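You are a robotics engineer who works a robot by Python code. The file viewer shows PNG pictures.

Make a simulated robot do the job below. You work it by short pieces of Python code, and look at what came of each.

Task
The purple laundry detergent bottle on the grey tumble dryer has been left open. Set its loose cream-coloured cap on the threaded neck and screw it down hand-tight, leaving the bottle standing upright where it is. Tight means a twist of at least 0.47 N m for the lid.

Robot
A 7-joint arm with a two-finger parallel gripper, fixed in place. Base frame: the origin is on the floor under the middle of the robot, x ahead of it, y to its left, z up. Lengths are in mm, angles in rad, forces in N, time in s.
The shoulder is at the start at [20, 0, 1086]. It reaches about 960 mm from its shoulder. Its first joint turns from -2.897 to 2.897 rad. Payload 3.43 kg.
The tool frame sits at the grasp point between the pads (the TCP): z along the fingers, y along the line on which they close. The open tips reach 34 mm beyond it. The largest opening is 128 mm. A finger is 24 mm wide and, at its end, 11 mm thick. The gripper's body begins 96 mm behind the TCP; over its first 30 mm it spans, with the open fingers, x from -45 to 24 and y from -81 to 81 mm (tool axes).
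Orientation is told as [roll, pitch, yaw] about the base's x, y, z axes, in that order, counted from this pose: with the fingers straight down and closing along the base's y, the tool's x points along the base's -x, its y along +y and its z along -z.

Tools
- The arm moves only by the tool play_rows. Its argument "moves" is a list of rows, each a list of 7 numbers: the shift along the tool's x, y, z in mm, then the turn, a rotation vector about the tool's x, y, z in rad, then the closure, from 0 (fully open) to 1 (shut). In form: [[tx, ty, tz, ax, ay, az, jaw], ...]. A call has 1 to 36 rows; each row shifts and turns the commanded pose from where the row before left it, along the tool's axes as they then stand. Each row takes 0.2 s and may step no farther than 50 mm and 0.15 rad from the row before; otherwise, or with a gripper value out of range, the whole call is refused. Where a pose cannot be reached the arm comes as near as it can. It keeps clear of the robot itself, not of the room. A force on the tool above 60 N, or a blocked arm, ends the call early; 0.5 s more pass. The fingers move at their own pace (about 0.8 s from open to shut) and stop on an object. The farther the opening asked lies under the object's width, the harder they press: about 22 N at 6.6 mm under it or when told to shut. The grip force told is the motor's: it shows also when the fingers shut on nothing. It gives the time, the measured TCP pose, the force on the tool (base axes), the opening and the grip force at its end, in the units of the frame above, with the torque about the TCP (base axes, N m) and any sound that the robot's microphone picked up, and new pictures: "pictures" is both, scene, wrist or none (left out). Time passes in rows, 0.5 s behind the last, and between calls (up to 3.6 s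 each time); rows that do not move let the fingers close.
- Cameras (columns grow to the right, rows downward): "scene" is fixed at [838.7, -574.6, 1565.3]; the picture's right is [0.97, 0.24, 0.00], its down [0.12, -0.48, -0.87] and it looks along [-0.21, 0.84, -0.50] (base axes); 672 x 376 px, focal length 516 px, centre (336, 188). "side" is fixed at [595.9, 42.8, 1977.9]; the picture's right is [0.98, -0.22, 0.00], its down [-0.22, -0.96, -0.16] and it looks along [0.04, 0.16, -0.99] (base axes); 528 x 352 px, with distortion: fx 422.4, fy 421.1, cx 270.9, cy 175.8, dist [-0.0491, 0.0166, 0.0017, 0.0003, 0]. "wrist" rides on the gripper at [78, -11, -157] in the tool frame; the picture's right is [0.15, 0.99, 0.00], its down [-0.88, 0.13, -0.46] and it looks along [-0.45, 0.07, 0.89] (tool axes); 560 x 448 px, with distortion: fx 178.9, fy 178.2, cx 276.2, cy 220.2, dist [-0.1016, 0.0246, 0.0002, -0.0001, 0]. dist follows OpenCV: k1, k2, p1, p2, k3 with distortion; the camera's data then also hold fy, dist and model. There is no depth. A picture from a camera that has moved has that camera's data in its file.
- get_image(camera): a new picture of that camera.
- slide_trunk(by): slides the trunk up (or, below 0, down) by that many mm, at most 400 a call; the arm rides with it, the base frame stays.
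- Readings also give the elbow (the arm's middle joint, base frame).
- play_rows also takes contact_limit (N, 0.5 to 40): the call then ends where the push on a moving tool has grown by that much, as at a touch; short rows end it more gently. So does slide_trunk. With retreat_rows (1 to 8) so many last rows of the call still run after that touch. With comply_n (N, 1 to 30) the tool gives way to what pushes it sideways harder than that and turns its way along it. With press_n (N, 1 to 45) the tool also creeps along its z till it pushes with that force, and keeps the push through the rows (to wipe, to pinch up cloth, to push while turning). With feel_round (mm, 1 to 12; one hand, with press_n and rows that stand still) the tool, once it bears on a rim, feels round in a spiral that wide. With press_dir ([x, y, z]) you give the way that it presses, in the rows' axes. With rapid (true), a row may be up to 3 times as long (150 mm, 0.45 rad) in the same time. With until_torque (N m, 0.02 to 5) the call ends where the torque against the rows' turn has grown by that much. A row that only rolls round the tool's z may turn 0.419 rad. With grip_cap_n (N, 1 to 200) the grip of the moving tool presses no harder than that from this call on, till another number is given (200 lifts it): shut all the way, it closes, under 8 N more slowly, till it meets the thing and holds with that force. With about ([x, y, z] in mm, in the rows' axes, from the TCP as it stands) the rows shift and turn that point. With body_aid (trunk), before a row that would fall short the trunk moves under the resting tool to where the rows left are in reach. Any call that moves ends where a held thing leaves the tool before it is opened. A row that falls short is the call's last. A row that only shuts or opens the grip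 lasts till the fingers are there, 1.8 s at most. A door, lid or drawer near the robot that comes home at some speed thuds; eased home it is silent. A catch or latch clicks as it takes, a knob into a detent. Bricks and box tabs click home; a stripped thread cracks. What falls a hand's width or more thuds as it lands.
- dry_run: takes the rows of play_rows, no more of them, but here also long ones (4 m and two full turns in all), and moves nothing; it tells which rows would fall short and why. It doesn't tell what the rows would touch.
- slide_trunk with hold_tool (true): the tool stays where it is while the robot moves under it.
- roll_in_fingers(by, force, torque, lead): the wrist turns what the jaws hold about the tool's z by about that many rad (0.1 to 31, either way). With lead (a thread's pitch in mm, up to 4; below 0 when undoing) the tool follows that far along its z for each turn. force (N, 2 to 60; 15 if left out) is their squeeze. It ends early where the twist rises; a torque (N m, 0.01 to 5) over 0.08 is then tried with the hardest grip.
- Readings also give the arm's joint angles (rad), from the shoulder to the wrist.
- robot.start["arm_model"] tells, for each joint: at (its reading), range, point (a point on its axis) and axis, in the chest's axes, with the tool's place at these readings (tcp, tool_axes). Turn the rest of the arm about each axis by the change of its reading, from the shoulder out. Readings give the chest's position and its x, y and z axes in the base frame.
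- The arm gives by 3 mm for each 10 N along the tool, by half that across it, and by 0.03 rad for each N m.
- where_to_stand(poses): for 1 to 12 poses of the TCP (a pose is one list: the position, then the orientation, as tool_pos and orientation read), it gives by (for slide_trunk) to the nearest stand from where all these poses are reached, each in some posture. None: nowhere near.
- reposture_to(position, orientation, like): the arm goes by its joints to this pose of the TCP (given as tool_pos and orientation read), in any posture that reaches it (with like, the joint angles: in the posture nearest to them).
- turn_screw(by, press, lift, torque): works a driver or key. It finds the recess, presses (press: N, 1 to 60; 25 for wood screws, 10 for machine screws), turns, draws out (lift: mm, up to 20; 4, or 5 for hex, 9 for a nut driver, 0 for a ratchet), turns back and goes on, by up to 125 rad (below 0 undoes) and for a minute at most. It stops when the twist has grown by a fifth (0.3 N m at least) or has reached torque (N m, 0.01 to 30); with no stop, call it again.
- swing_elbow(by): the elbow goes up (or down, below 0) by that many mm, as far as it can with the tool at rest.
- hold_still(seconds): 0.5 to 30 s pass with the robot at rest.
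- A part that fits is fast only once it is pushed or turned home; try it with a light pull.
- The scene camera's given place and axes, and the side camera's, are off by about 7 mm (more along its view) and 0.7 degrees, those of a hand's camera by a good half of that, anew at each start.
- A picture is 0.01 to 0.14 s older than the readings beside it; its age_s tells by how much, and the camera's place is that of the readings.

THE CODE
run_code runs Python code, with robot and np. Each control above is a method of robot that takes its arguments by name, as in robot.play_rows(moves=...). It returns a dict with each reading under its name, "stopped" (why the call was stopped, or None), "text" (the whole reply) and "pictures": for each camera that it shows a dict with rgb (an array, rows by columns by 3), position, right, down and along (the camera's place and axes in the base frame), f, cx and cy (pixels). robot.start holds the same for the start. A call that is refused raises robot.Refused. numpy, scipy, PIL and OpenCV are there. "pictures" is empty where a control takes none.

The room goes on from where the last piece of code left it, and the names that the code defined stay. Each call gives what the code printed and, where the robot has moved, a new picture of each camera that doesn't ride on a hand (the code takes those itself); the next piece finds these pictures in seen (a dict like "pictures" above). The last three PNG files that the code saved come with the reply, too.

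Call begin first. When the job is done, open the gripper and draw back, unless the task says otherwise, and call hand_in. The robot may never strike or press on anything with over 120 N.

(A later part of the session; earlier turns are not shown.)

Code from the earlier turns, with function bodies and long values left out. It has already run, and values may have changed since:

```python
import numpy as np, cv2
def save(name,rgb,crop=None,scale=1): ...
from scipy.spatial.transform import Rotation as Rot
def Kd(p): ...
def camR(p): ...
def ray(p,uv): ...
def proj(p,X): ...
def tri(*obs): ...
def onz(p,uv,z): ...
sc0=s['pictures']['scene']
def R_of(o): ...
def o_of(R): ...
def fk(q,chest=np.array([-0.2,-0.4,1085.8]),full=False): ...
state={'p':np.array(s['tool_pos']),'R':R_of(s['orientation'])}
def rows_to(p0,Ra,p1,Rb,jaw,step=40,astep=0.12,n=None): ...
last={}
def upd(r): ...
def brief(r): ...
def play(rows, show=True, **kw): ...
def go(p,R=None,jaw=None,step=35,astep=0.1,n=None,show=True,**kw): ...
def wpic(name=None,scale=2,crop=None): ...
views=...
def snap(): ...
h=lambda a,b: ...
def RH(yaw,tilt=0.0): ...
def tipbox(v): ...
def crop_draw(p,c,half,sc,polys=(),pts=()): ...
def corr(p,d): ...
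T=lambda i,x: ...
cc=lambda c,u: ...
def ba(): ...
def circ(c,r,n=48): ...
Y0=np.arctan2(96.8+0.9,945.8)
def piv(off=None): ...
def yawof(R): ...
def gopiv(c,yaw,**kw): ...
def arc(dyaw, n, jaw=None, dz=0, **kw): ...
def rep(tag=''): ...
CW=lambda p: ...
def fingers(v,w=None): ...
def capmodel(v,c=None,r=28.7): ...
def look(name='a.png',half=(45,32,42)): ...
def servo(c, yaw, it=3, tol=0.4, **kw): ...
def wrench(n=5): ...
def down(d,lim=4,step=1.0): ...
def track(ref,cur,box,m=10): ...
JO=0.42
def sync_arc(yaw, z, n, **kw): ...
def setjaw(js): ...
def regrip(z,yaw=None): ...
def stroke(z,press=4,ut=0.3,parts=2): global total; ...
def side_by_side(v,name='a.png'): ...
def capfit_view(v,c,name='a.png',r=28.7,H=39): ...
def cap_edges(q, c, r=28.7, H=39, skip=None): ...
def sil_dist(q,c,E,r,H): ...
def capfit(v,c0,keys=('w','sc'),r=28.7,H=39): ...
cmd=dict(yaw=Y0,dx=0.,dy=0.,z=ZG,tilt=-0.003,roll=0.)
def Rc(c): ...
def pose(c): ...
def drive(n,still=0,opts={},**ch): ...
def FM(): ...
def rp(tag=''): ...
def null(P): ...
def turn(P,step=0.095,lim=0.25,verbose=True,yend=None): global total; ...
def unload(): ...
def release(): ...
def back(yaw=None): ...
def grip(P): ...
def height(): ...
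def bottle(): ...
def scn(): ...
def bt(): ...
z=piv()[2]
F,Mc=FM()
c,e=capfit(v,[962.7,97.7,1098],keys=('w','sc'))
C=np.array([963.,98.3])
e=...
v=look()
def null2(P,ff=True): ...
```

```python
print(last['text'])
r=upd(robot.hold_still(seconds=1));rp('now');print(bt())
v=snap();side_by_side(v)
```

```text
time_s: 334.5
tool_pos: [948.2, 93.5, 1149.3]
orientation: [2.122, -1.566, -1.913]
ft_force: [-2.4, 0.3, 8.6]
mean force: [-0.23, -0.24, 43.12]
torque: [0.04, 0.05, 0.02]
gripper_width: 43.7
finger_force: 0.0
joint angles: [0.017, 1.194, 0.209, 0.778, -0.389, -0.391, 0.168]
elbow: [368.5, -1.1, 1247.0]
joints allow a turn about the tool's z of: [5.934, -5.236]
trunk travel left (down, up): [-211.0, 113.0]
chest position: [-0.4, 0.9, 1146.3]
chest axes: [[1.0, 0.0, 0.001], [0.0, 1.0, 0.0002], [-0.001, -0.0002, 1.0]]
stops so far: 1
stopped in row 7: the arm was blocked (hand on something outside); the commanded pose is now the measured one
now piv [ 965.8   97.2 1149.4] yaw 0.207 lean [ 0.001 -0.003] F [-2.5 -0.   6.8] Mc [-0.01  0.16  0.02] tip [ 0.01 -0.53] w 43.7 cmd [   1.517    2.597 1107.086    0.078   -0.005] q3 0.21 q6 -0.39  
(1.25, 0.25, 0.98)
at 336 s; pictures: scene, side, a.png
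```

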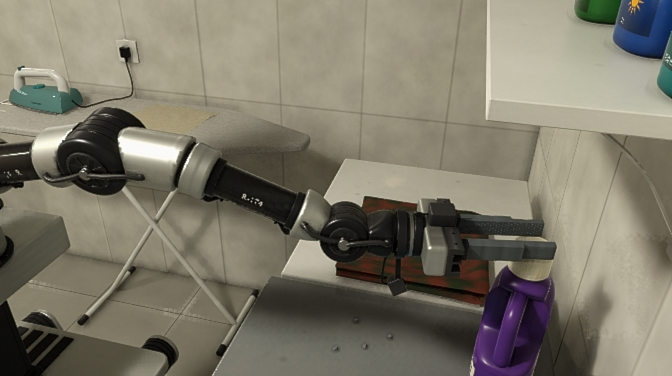

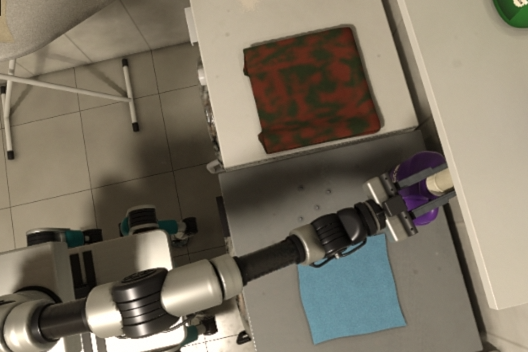

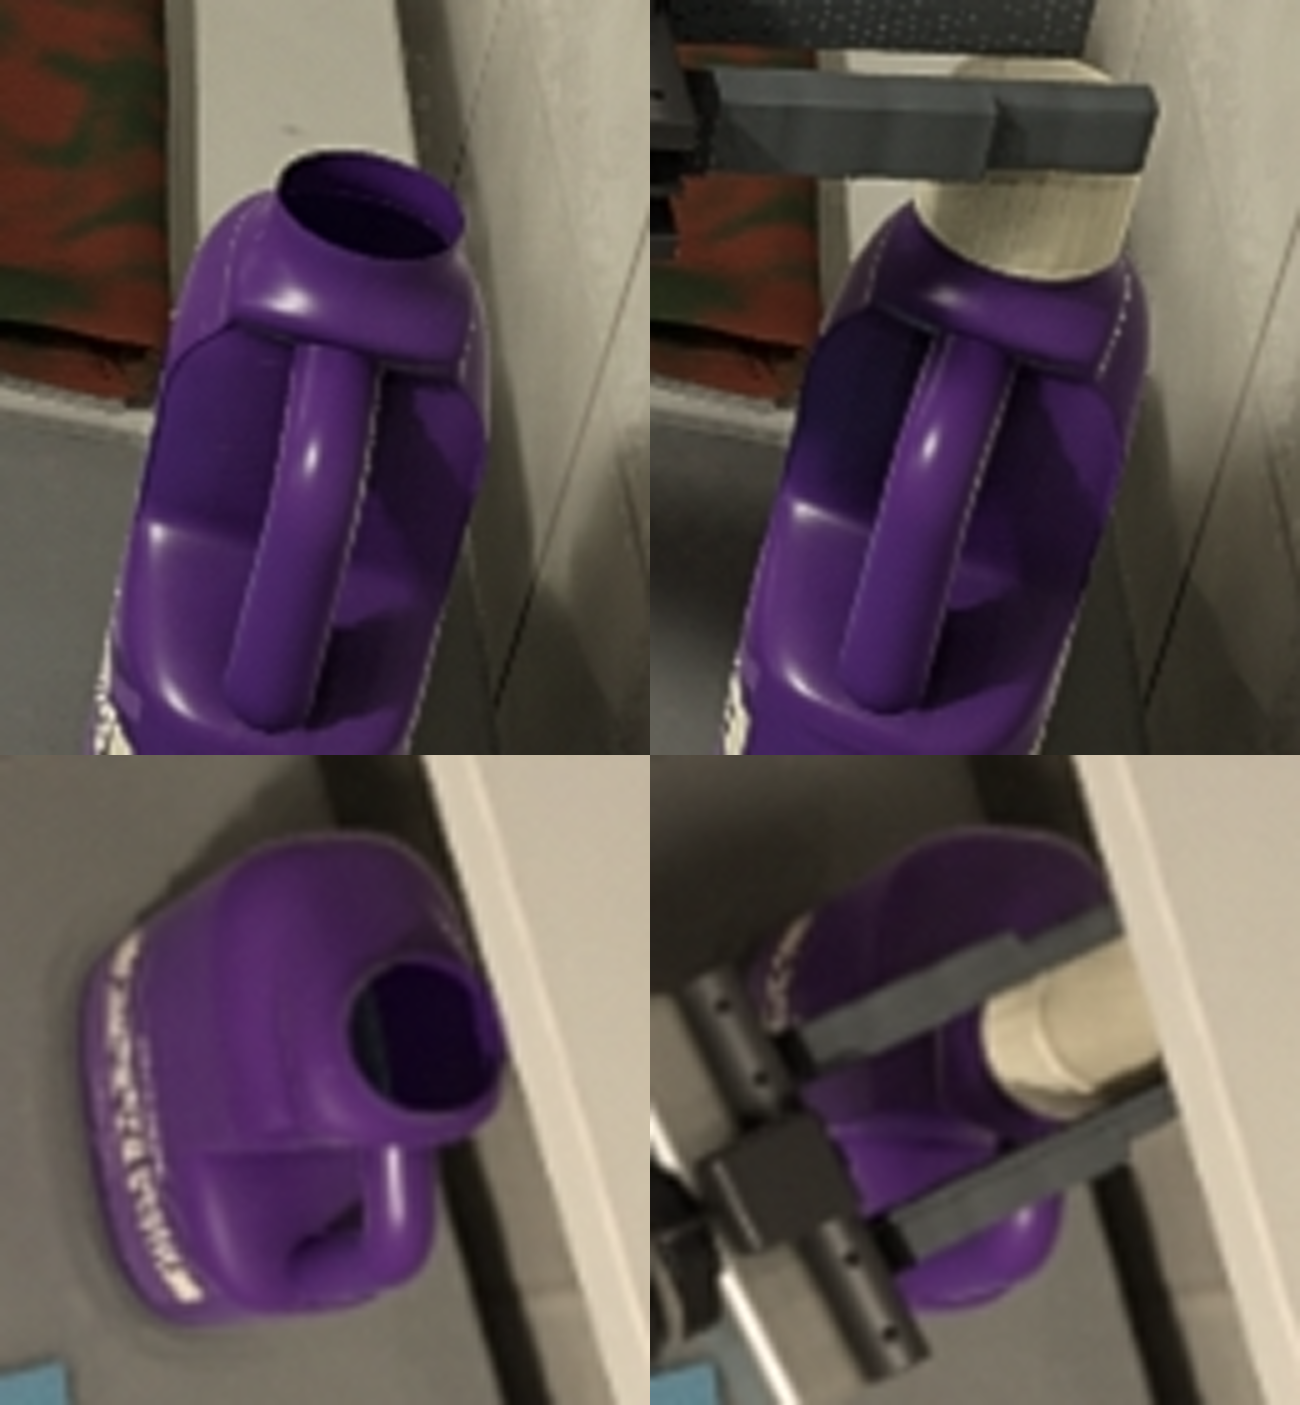

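```python
def resync():
    R=R_of(last['orientation']);state['p']=np.array(last['tool_pos'],float);state['R']=R
    c=piv();y=yawof(R);rv=Rot.from_matrix(RH(y).T@R).as_rotvec()
    cmd.update(yaw=y,dx=c[0]-C[0],dy=c[1]-C[1],z=c[2],tilt=rv[1],roll=rv[2])
resync();print(cmd,np.abs(pose(cmd)[1]-state['R']).max())
drive(6,3,dx=cmd['dx']-2.0);rp('back');print(bt())
drive(6,3,dx=cmd['dx']-1.0);rp('back');print(bt())
drive(6,3,z=1156);rp('up');print(bt())
```

```text
{'yaw': np.float64(0.2070008106440656), 'dx': np.float64(2.815727962948017), 'dy': np.float64(-1.1005386492084455), 'z': np.float64(1149.3893206079838), 'tilt': np.float64(0.0005932992220695541), 'roll': np.float64(0.002732661628696008)} 3.777938617326171e-10
back piv [ 964.9   98.1 1149.1] yaw 0.207 lean [-0.001 -0.002] F [-3.  -0.7  7.5] Mc [-0.05  0.14 -0.01] tip [ 0.15 -0.66] w 43.7 cmd [   0.816   -1.101 1149.389    0.001    0.003] q3 0.21 q6 -0.40  
(0.75, 0.0, 0.99)
back piv [ 963.6   97.7 1148.2] yaw 0.207 lean [-0.001 -0.001] F [-2.3  0.6  6.7] Mc [-0.    0.09 -0.01] tip [-0.17 -0.54] w 43.7 cmd [  -0.184   -1.101 1149.389    0.001    0.003] q3 0.20 q6 -0.41  
(0.0, 0.0, 0.99)
up piv [ 964.5   99.1 1151.7] yaw 0.208 lean [ 0.006 -0.   ] F [-0.   0.2  0.1] Mc [-0.01  0.01  0.03] tip [-0.07 -0.  ] w 44.0 cmd [  -0.184   -1.101 1156.       0.001    0.003] q3 0.21 q6 -0.39  
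(0.0, 0.0, 0.99)
at 341 s; pictures: scene, side
```

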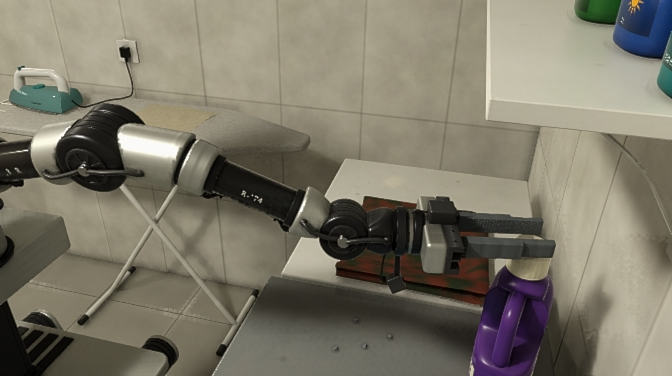

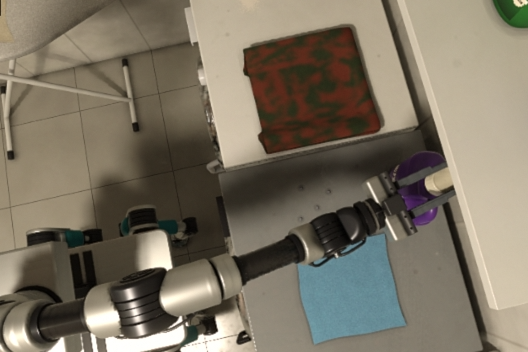

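```python
drive(3,4,dx=cmd['dx']-1.2,dy=cmd['dy']-0.6,tilt=cmd['tilt']-0.004);rp('centre')
for i in range(6):
    drive(3,3,z=cmd['z']-2.5)
    if FM()[0][2]>3: break
rp('touch');zfree=cmd['z']+FM()[0][2]*0.9;print('zfree',zfree)
def null3(P):
    n=null2(P)
    if n['z']<zfree-36.5:
        n['tilt']-=0.0018*(zfree-36.5-n['z']);n['z']=zfree-36.5
    return n
for P in [10,15,20,25,30,35,37,37]:
    drive(4,3,**null3(P));rp('P%d'%P)
    if piv()[2]<1145 or last['stopped'] or np.hypot(*FM()[0][:2])>6: break
print(bt())
```

```text
centre piv [ 963.6   97.4 1151.8] yaw 0.210 lean [ 0.007 -0.   ] F [-0.3 -0.1  0.1] Mc [-0.01  0.02 -0.01] tip [ 0.02 -0.06] w 44.0 cmd [  -1.384   -1.701 1156.      -0.003    0.003] q3 0.21 q6 -0.39  
touch piv [ 962.    97.5 1148.3] yaw 0.209 lean [-0.001 -0.002] F [0.7 0.  4.6] Mc [ 0.01 -0.01  0.01] tip [0.01 0.18] w 44.0 cmd [  -1.384   -1.701 1151.      -0.003    0.003] q3 0.20 q6 -0.41  
zfree 1155.149
P10 piv [ 962.    97.5 1148.2] yaw 0.209 lean [-0.005 -0.   ] F [-0.9 -0.3  9.8] Mc [-0.02  0.04  0.  ] tip [ 0.07 -0.2 ] w 44.0 cmd [  -1.305   -1.711 1146.149    0.005    0.003] q3 0.20 q6 -0.41  
P15 piv [ 961.9   97.5 1148.2] yaw 0.206 lean [-0.005  0.001] F [ 1.7  0.2 13.8] Mc [ 0.01  0.01 -0.03] tip [-0.05  0.48] w 44.0 cmd [  -1.394   -1.819 1141.514    0.014    0.003] q3 0.20 q6 -0.41  
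P20 piv [ 962.    97.6 1148. ] yaw 0.210 lean [-0.002  0.001] F [-0.2  0.  19.2] Mc [ 0.09  0.07 -0.02] tip [0.07 0.01] w 44.0 cmd [  -1.183   -1.744 1136.514    0.023    0.003] q3 0.20 q6 -0.41  
P25 piv [ 961.9   97.6 1147.9] yaw 0.211 lean [-0.002 -0.001] F [ 0.4  0.3 24.3] Mc [ 0.02  0.07 -0.03] tip [-0.06  0.18] w 44.0 cmd [  -1.18    -1.854 1131.514    0.033    0.004] q3 0.20 q6 -0.41  
P30 piv [ 961.9   97.4 1147.9] yaw 0.209 lean [-0.002 -0.003] F [ 1.2  0.3 29.5] Mc [-0.1   0.03 -0.01] tip [-0.17  0.35] w 44.0 cmd [  -1.101   -1.77  1126.514    0.043    0.005] q3 0.21 q6 -0.40  
P35 piv [ 961.3   97.8 1147. ] yaw 0.209 lean [-0.002 -0.   ] F [ 1.2  0.6 34.5] Mc [-0.03  0.08 -0.05] tip [-0.2   0.41] w 44.0 cmd [  -0.947   -1.517 1121.582    0.053    0.004] q3 0.21 q6 -0.40  
P37 piv [ 961.4   97.8 1147. ] yaw 0.207 lean [ 0.001 -0.001] F [ 1.8 -1.  35.9] Mc [-0.07 -0.07  0.01] tip [0.2  0.42] w 44.0 cmd [  -0.764   -1.226 1119.332    0.058    0.003] q3 0.21 q6 -0.40  
P37 piv [ 961.4   97.7 1147. ] yaw 0.209 lean [ 0.001 -0.004] F [ 1.3  0.2 36.9] Mc [-0.02 -0.06 -0.01] tip [-0.08  0.29] w 44.0 cmd [  -0.577   -1.523 1118.649    0.058    0.002] q3 0.21 q6 -0.40  
(0.0, 0.0, 1.0)
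at 358 s; pictures: scene, side
```

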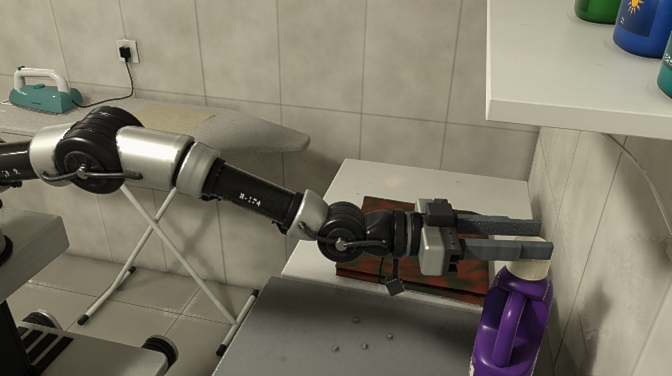

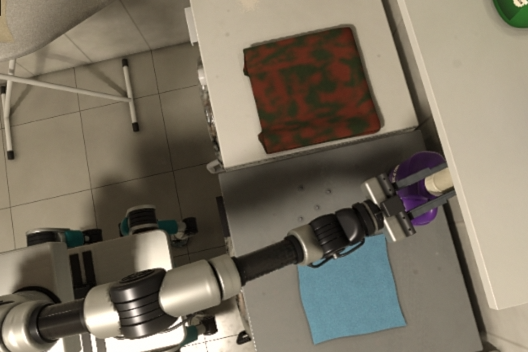

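```python
ref=scn()
for i in range(14):
    drive(3,2,yaw=cmd['yaw']-0.015,**null3(37))
    b=bt();rp('%d'%i);print('     ',b)
    F,Mc=FM()
    if Mc[2]>0.66 or abs(b[0])>1.2 or last['stopped'] or F[2]<30 or np.hypot(*F[:2])>6: break
```

```text
0 piv [ 961.2   97.9 1147.1] yaw 0.207 lean [-0.004  0.   ] F [ 1.9 -0.2 37.4] Mc [0.   0.06 0.22] tip [0.06 0.56] w 44.0 cmd [  -0.446   -1.404 1118.649    0.058    0.002] q3 0.20 q6 -0.40  
      (0.0, 0.0, 1.0)
1 piv [ 961.5   97.8 1147.1] yaw 0.193 lean [ 0.001 -0.001] F [-0.2 -0.2 36.9] Mc [-0.03 -0.02  0.5 ] tip [ 0.03 -0.06] w 44.0 cmd [  -0.196   -1.487 1119.       0.058    0.002] q3 0.18 q6 -0.40  
      (0.0, 0.0, 1.0)
2 piv [ 961.4   97.8 1147. ] yaw 0.181 lean [0. 0.] F [-0.6 -0.9 36.4] Mc [-0.09  0.07  0.54] tip [ 0.16 -0.09] w 44.0 cmd [  -0.224   -1.538 1118.928    0.058    0.001] q3 0.16 q6 -0.40  
      (0.0, 0.0, 1.0)
3 piv [ 961.4   96.4 1148.3] yaw 0.172 lean [0. 0.] F [-0.9 -0.6 37. ] Mc [0.01 0.06 0.54] tip [ 0.16 -0.18] w 44.0 cmd [  -0.262   -1.776 1118.649    0.06     0.   ] q3 0.14 q6 -0.40  
      (0.0, 0.0, 0.99)
4 piv [ 961.4   96.3 1148.3] yaw 0.150 lean [ 0.    -0.001] F [-1.2 -1.7 36.5] Mc [-0.1   0.04  0.6 ] tip [ 0.35 -0.27] w 44.0 cmd [  -0.344   -2.017 1118.658    0.06     0.001] q3 0.11 q6 -0.41  
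      (0.0, 0.0, 0.99)
5 piv [ 962.2   98.  1147.5] yaw 0.130 lean [0. 0.] F [-0.3 -0.7 36.2] Mc [-0.04  0.07  0.61] tip [ 0.14 -0.01] w 44.0 cmd [  -0.466   -2.539 1118.649    0.061   -0.001] q3 0.07 q6 -0.41  
      (-0.25, -0.5, 0.98)
6 piv [ 962.3   98.  1147.5] yaw 0.120 lean [0.004 0.   ] F [ 0.8  0.1 37.3] Mc [-0.   -0.04  0.63] tip [-0.04  0.18] w 44.0 cmd [  -0.471   -2.741 1118.649    0.062   -0.001] q3 0.06 q6 -0.41  
      (-0.5, -0.5, 0.97)
7 piv [ 962.6   98.1 1147.5] yaw 0.106 lean [ 0.002 -0.001] F [-1.5  0.4 36.4] Mc [0.01 0.04 0.58] tip [-0.09 -0.35] w 44.0 cmd [  -0.392   -2.685 1118.937    0.061   -0.001] q3 0.03 q6 -0.41  
      (-1.0, -0.75, 0.97)
8 piv [ 962.2   97.5 1148.2] yaw 0.091 lean [ 0.001 -0.   ] F [-0.5 -0.1 36.4] Mc [0.03 0.03 0.64] tip [ 0.06 -0.1 ] w 44.0 cmd [  -0.55    -2.552 1118.649    0.062   -0.001] q3 0.00 q6 -0.41  
      (-1.5, -1.25, 0.95)
at 368 s; pictures: scene, side
```

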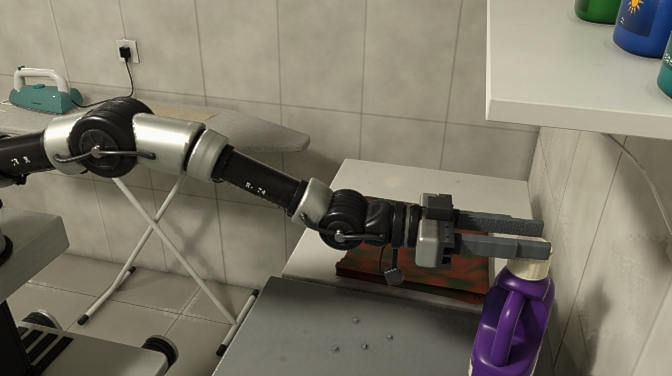

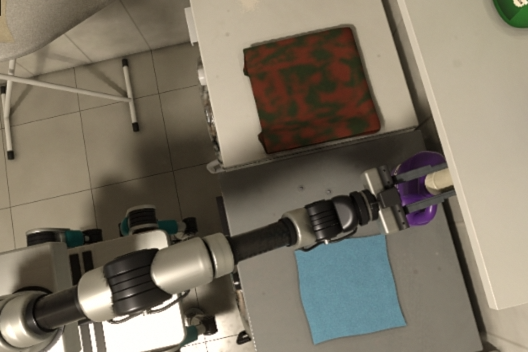

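```python
Ms=[]
for i in range(5):
    upd(robot.hold_still(seconds=0.5));Ms.append(FM()[1][2])
print('twist at rest',np.round(Ms,2),np.mean(Ms).round(2))
ref=scn()
for i in range(4):
    m=FM()[1][2]
    if m<0.15: break
    drive(3,2,yaw=cmd['yaw']+min(0.01,m*0.02));rp('ease')
def unl(P):
    F,Mc=FM();n=null2(F[2]);dz=np.clip((F[2]-P),0,7)
    n['z']=cmd['z']+dz;n['tilt']-=0.0017*dz;return n
for P in [30,23,16,10,4]:
    drive(4,3,**unl(P));rp('P%d'%P)
drive(4,2,z=zfree+3,tilt=-0.003);rp('off')
drive(4,2,z=zfree+25);rp('up');print(bt())
```

```text
twist at rest [0.62 0.56 0.56 0.56 0.55] 0.57
ease piv [ 962.2   97.6 1148.2] yaw 0.089 lean [0.005 0.001] F [ 0.4  0.  36.2] Mc [ 0.06 -0.04  0.26] tip [0.05 0.08] w 44.0 cmd [  -0.55    -2.552 1118.649    0.062   -0.001] q3 -0.00 q6 -0.40  
ease piv [ 962.1   97.5 1148.1] yaw 0.090 lean [-0.  0.] F [ 0.4  1.1 37.4] Mc [ 0.05 -0.06 -0.06] tip [-0.25  0.04] w 44.0 cmd [  -0.55    -2.552 1118.649    0.062   -0.001] q3 0.00 q6 -0.41  
P30 piv [ 962.2   97.5 1148.3] yaw 0.091 lean [ 0.002 -0.002] F [-0.   1.6 29.2] Mc [ 0.    0.01 -0.03] tip [-0.44  0.  ] w 44.0 cmd [  -0.533   -2.182 1125.649    0.049   -0.001] q3 0.00 q6 -0.41  
P23 piv [ 962.2   97.6 1148.4] yaw 0.088 lean [0.002 0.001] F [ 0.3  0.1 23.7] Mc [ 0.08 -0.01  0.01] tip [0.05 0.07] w 44.0 cmd [  -0.532   -1.537 1131.819    0.039   -0.001] q3 -0.00 q6 -0.41  
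P16 piv [ 962.3   97.5 1148.5] yaw 0.087 lean [0.003 0.001] F [-1.2  0.6 16.2] Mc [ 0.03  0.06 -0.02] tip [-0.13 -0.27] w 44.0 cmd [  -0.5     -1.615 1138.819    0.027    0.001] q3 0.00 q6 -0.41  
P10 piv [ 962.3   97.6 1148.5] yaw 0.089 lean [0.004 0.002] F [-1.8 -0.7 10.5] Mc [0.03 0.02 0.03] tip [ 0.22 -0.48] w 44.0 cmd [  -0.621   -1.427 1145.059    0.017    0.001] q3 0.00 q6 -0.41  
P4 piv [ 961.8   97.6 1148.4] yaw 0.088 lean [0.008 0.002] F [-2.  -0.7  4.2] Mc [ 0.04 -0.03  0.02] tip [ 0.23 -0.57] w 44.0 cmd [  -0.835   -1.748 1151.579    0.006    0.002] q3 0.00 q6 -0.41  
off piv [ 962.9   96.9 1154.6] yaw 0.087 lean [0.009 0.003] F [-0.2  0.2 -0.1] Mc [ 0.03 -0.05  0.06] tip [-0.01 -0.1 ] w 44.0 cmd [  -0.835   -1.748 1158.149   -0.003    0.002] q3 -0.00 q6 -0.40  
up piv [ 962.5   97.7 1173.9] yaw 0.088 lean [0.008 0.002] F [-0.2 -0.3  0.5] Mc [-0.01  0.01 -0.01] tip [ 0.08 -0.04] w 44.0 cmd [  -0.835   -1.748 1180.149   -0.003    0.002] q3 -0.00 q6 -0.37  
(0.0, 0.0, 0.99)
at 382 s; pictures: scene, side
```

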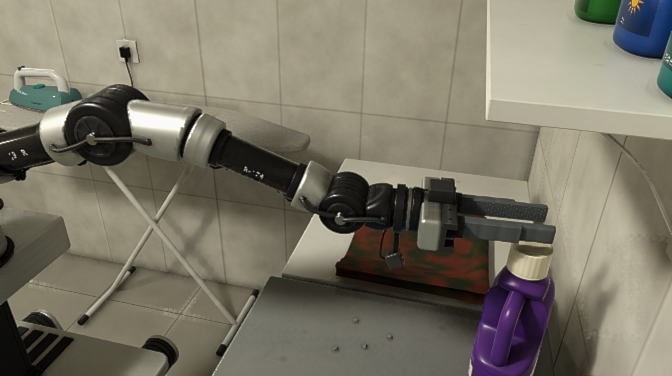

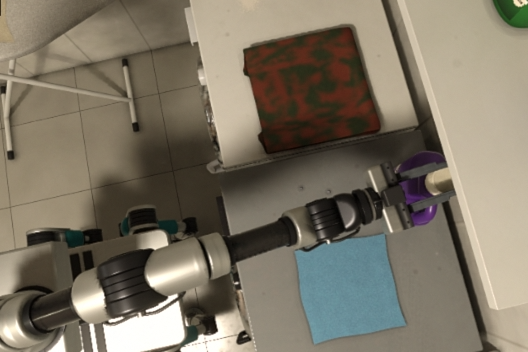

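```python
go([760,70,1180],RH(0.09),step=25,show=False)
go([759.2,70.5,1150.1],RH(0.09),jaw=0,n=5,show=False);rep()
v=snap();side_by_side(v);
c,e=capfit(v,[963,98,1098]);print('cap',c,e)
hb=track(sc0['rgb'],v['sc']['rgb'],(495,325,530,368),14);print('handle px',hb)
print('approx turn deg',np.degrees(np.arctan2(abs(hb[0])*1.62-2.5,72)).round(1))
save('b.png',np.hstack([views[5]['w']['rgb'][:200,190:410][::-1,::-1],v['w']['rgb'][:200,190:410][::-1,::-1]]),scale=4)
go([620,60,1220],R_of([0,-1.0,0.09]),step=25,show=False);print(last['tool_pos'],last['gripper_width'],last['ft_force'])
```

```text
t 386.0 piv [ 777.4   73.6 1145.8] yaw 0.092 lean [0.007 0.002] F [-0.7  0.5  0.4] M [-0.01 -0.02 -0.03] Mz -0.04 w 127.4 0.0 q [-0.09, 0.68, 0.01, 1.82, 0.01, -0.92, -0.02] ch 1147.7 ['stops so far: 1']
cap [ 964.5   99.5 1097.7] 0.32
handle px (-9.75, -6.0, 0.91)
approx turn deg 10.5
[620.6, 60.9, 1216.9] 127.4 [-0.2, -0.1, -1.0]
at 388 s; pictures: scene, side, a.png, b.png
```

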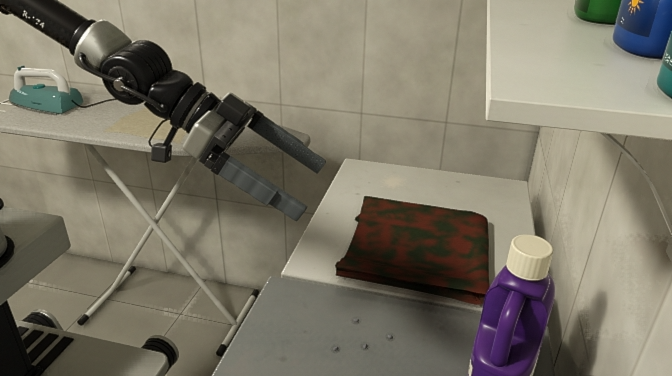

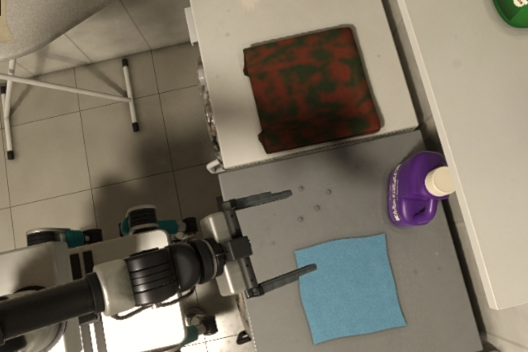

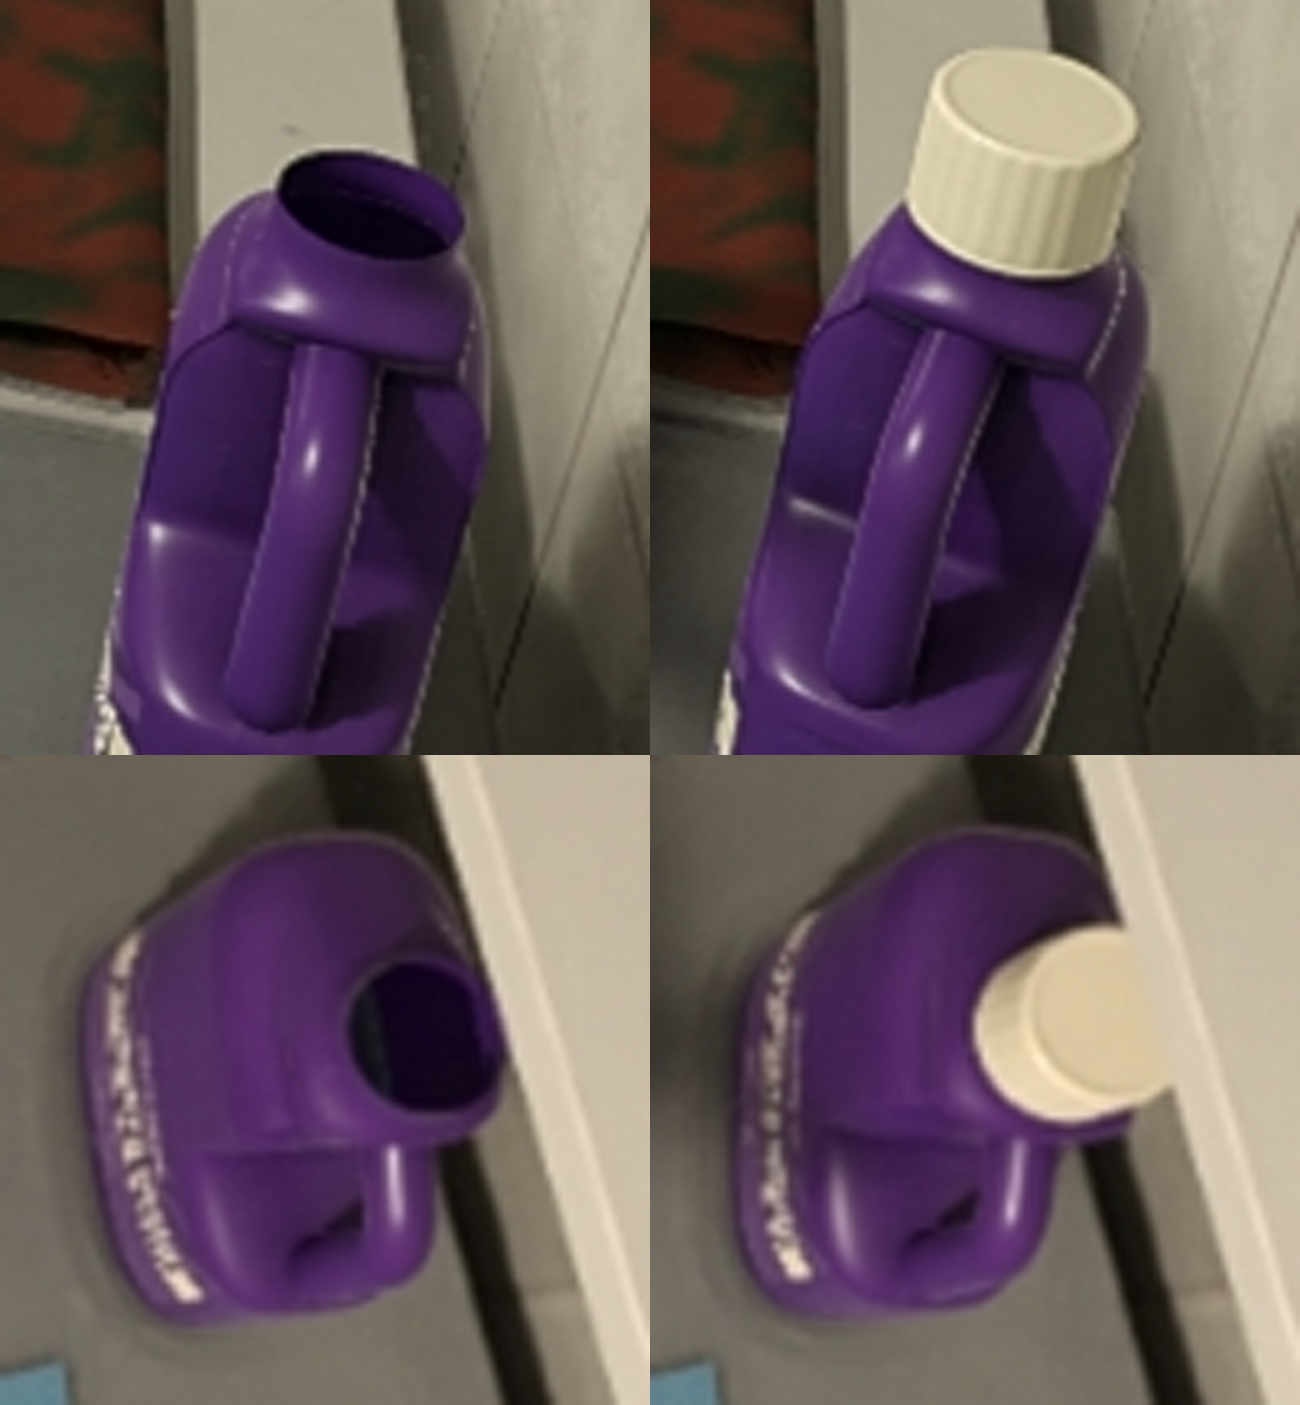

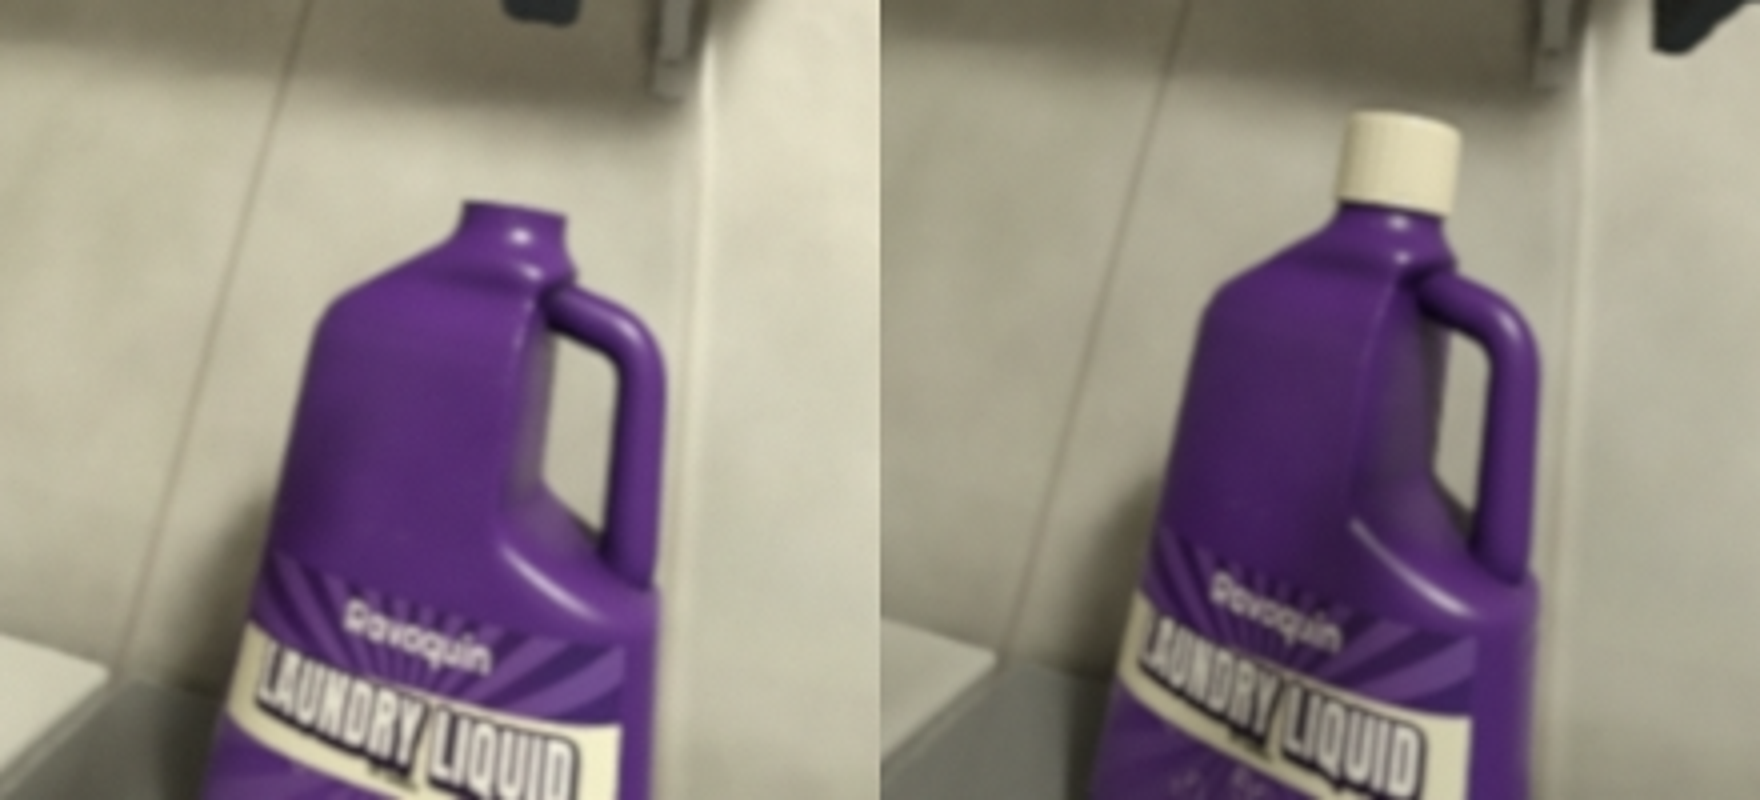

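Request:
hand_in()

```text
Handed in.
```

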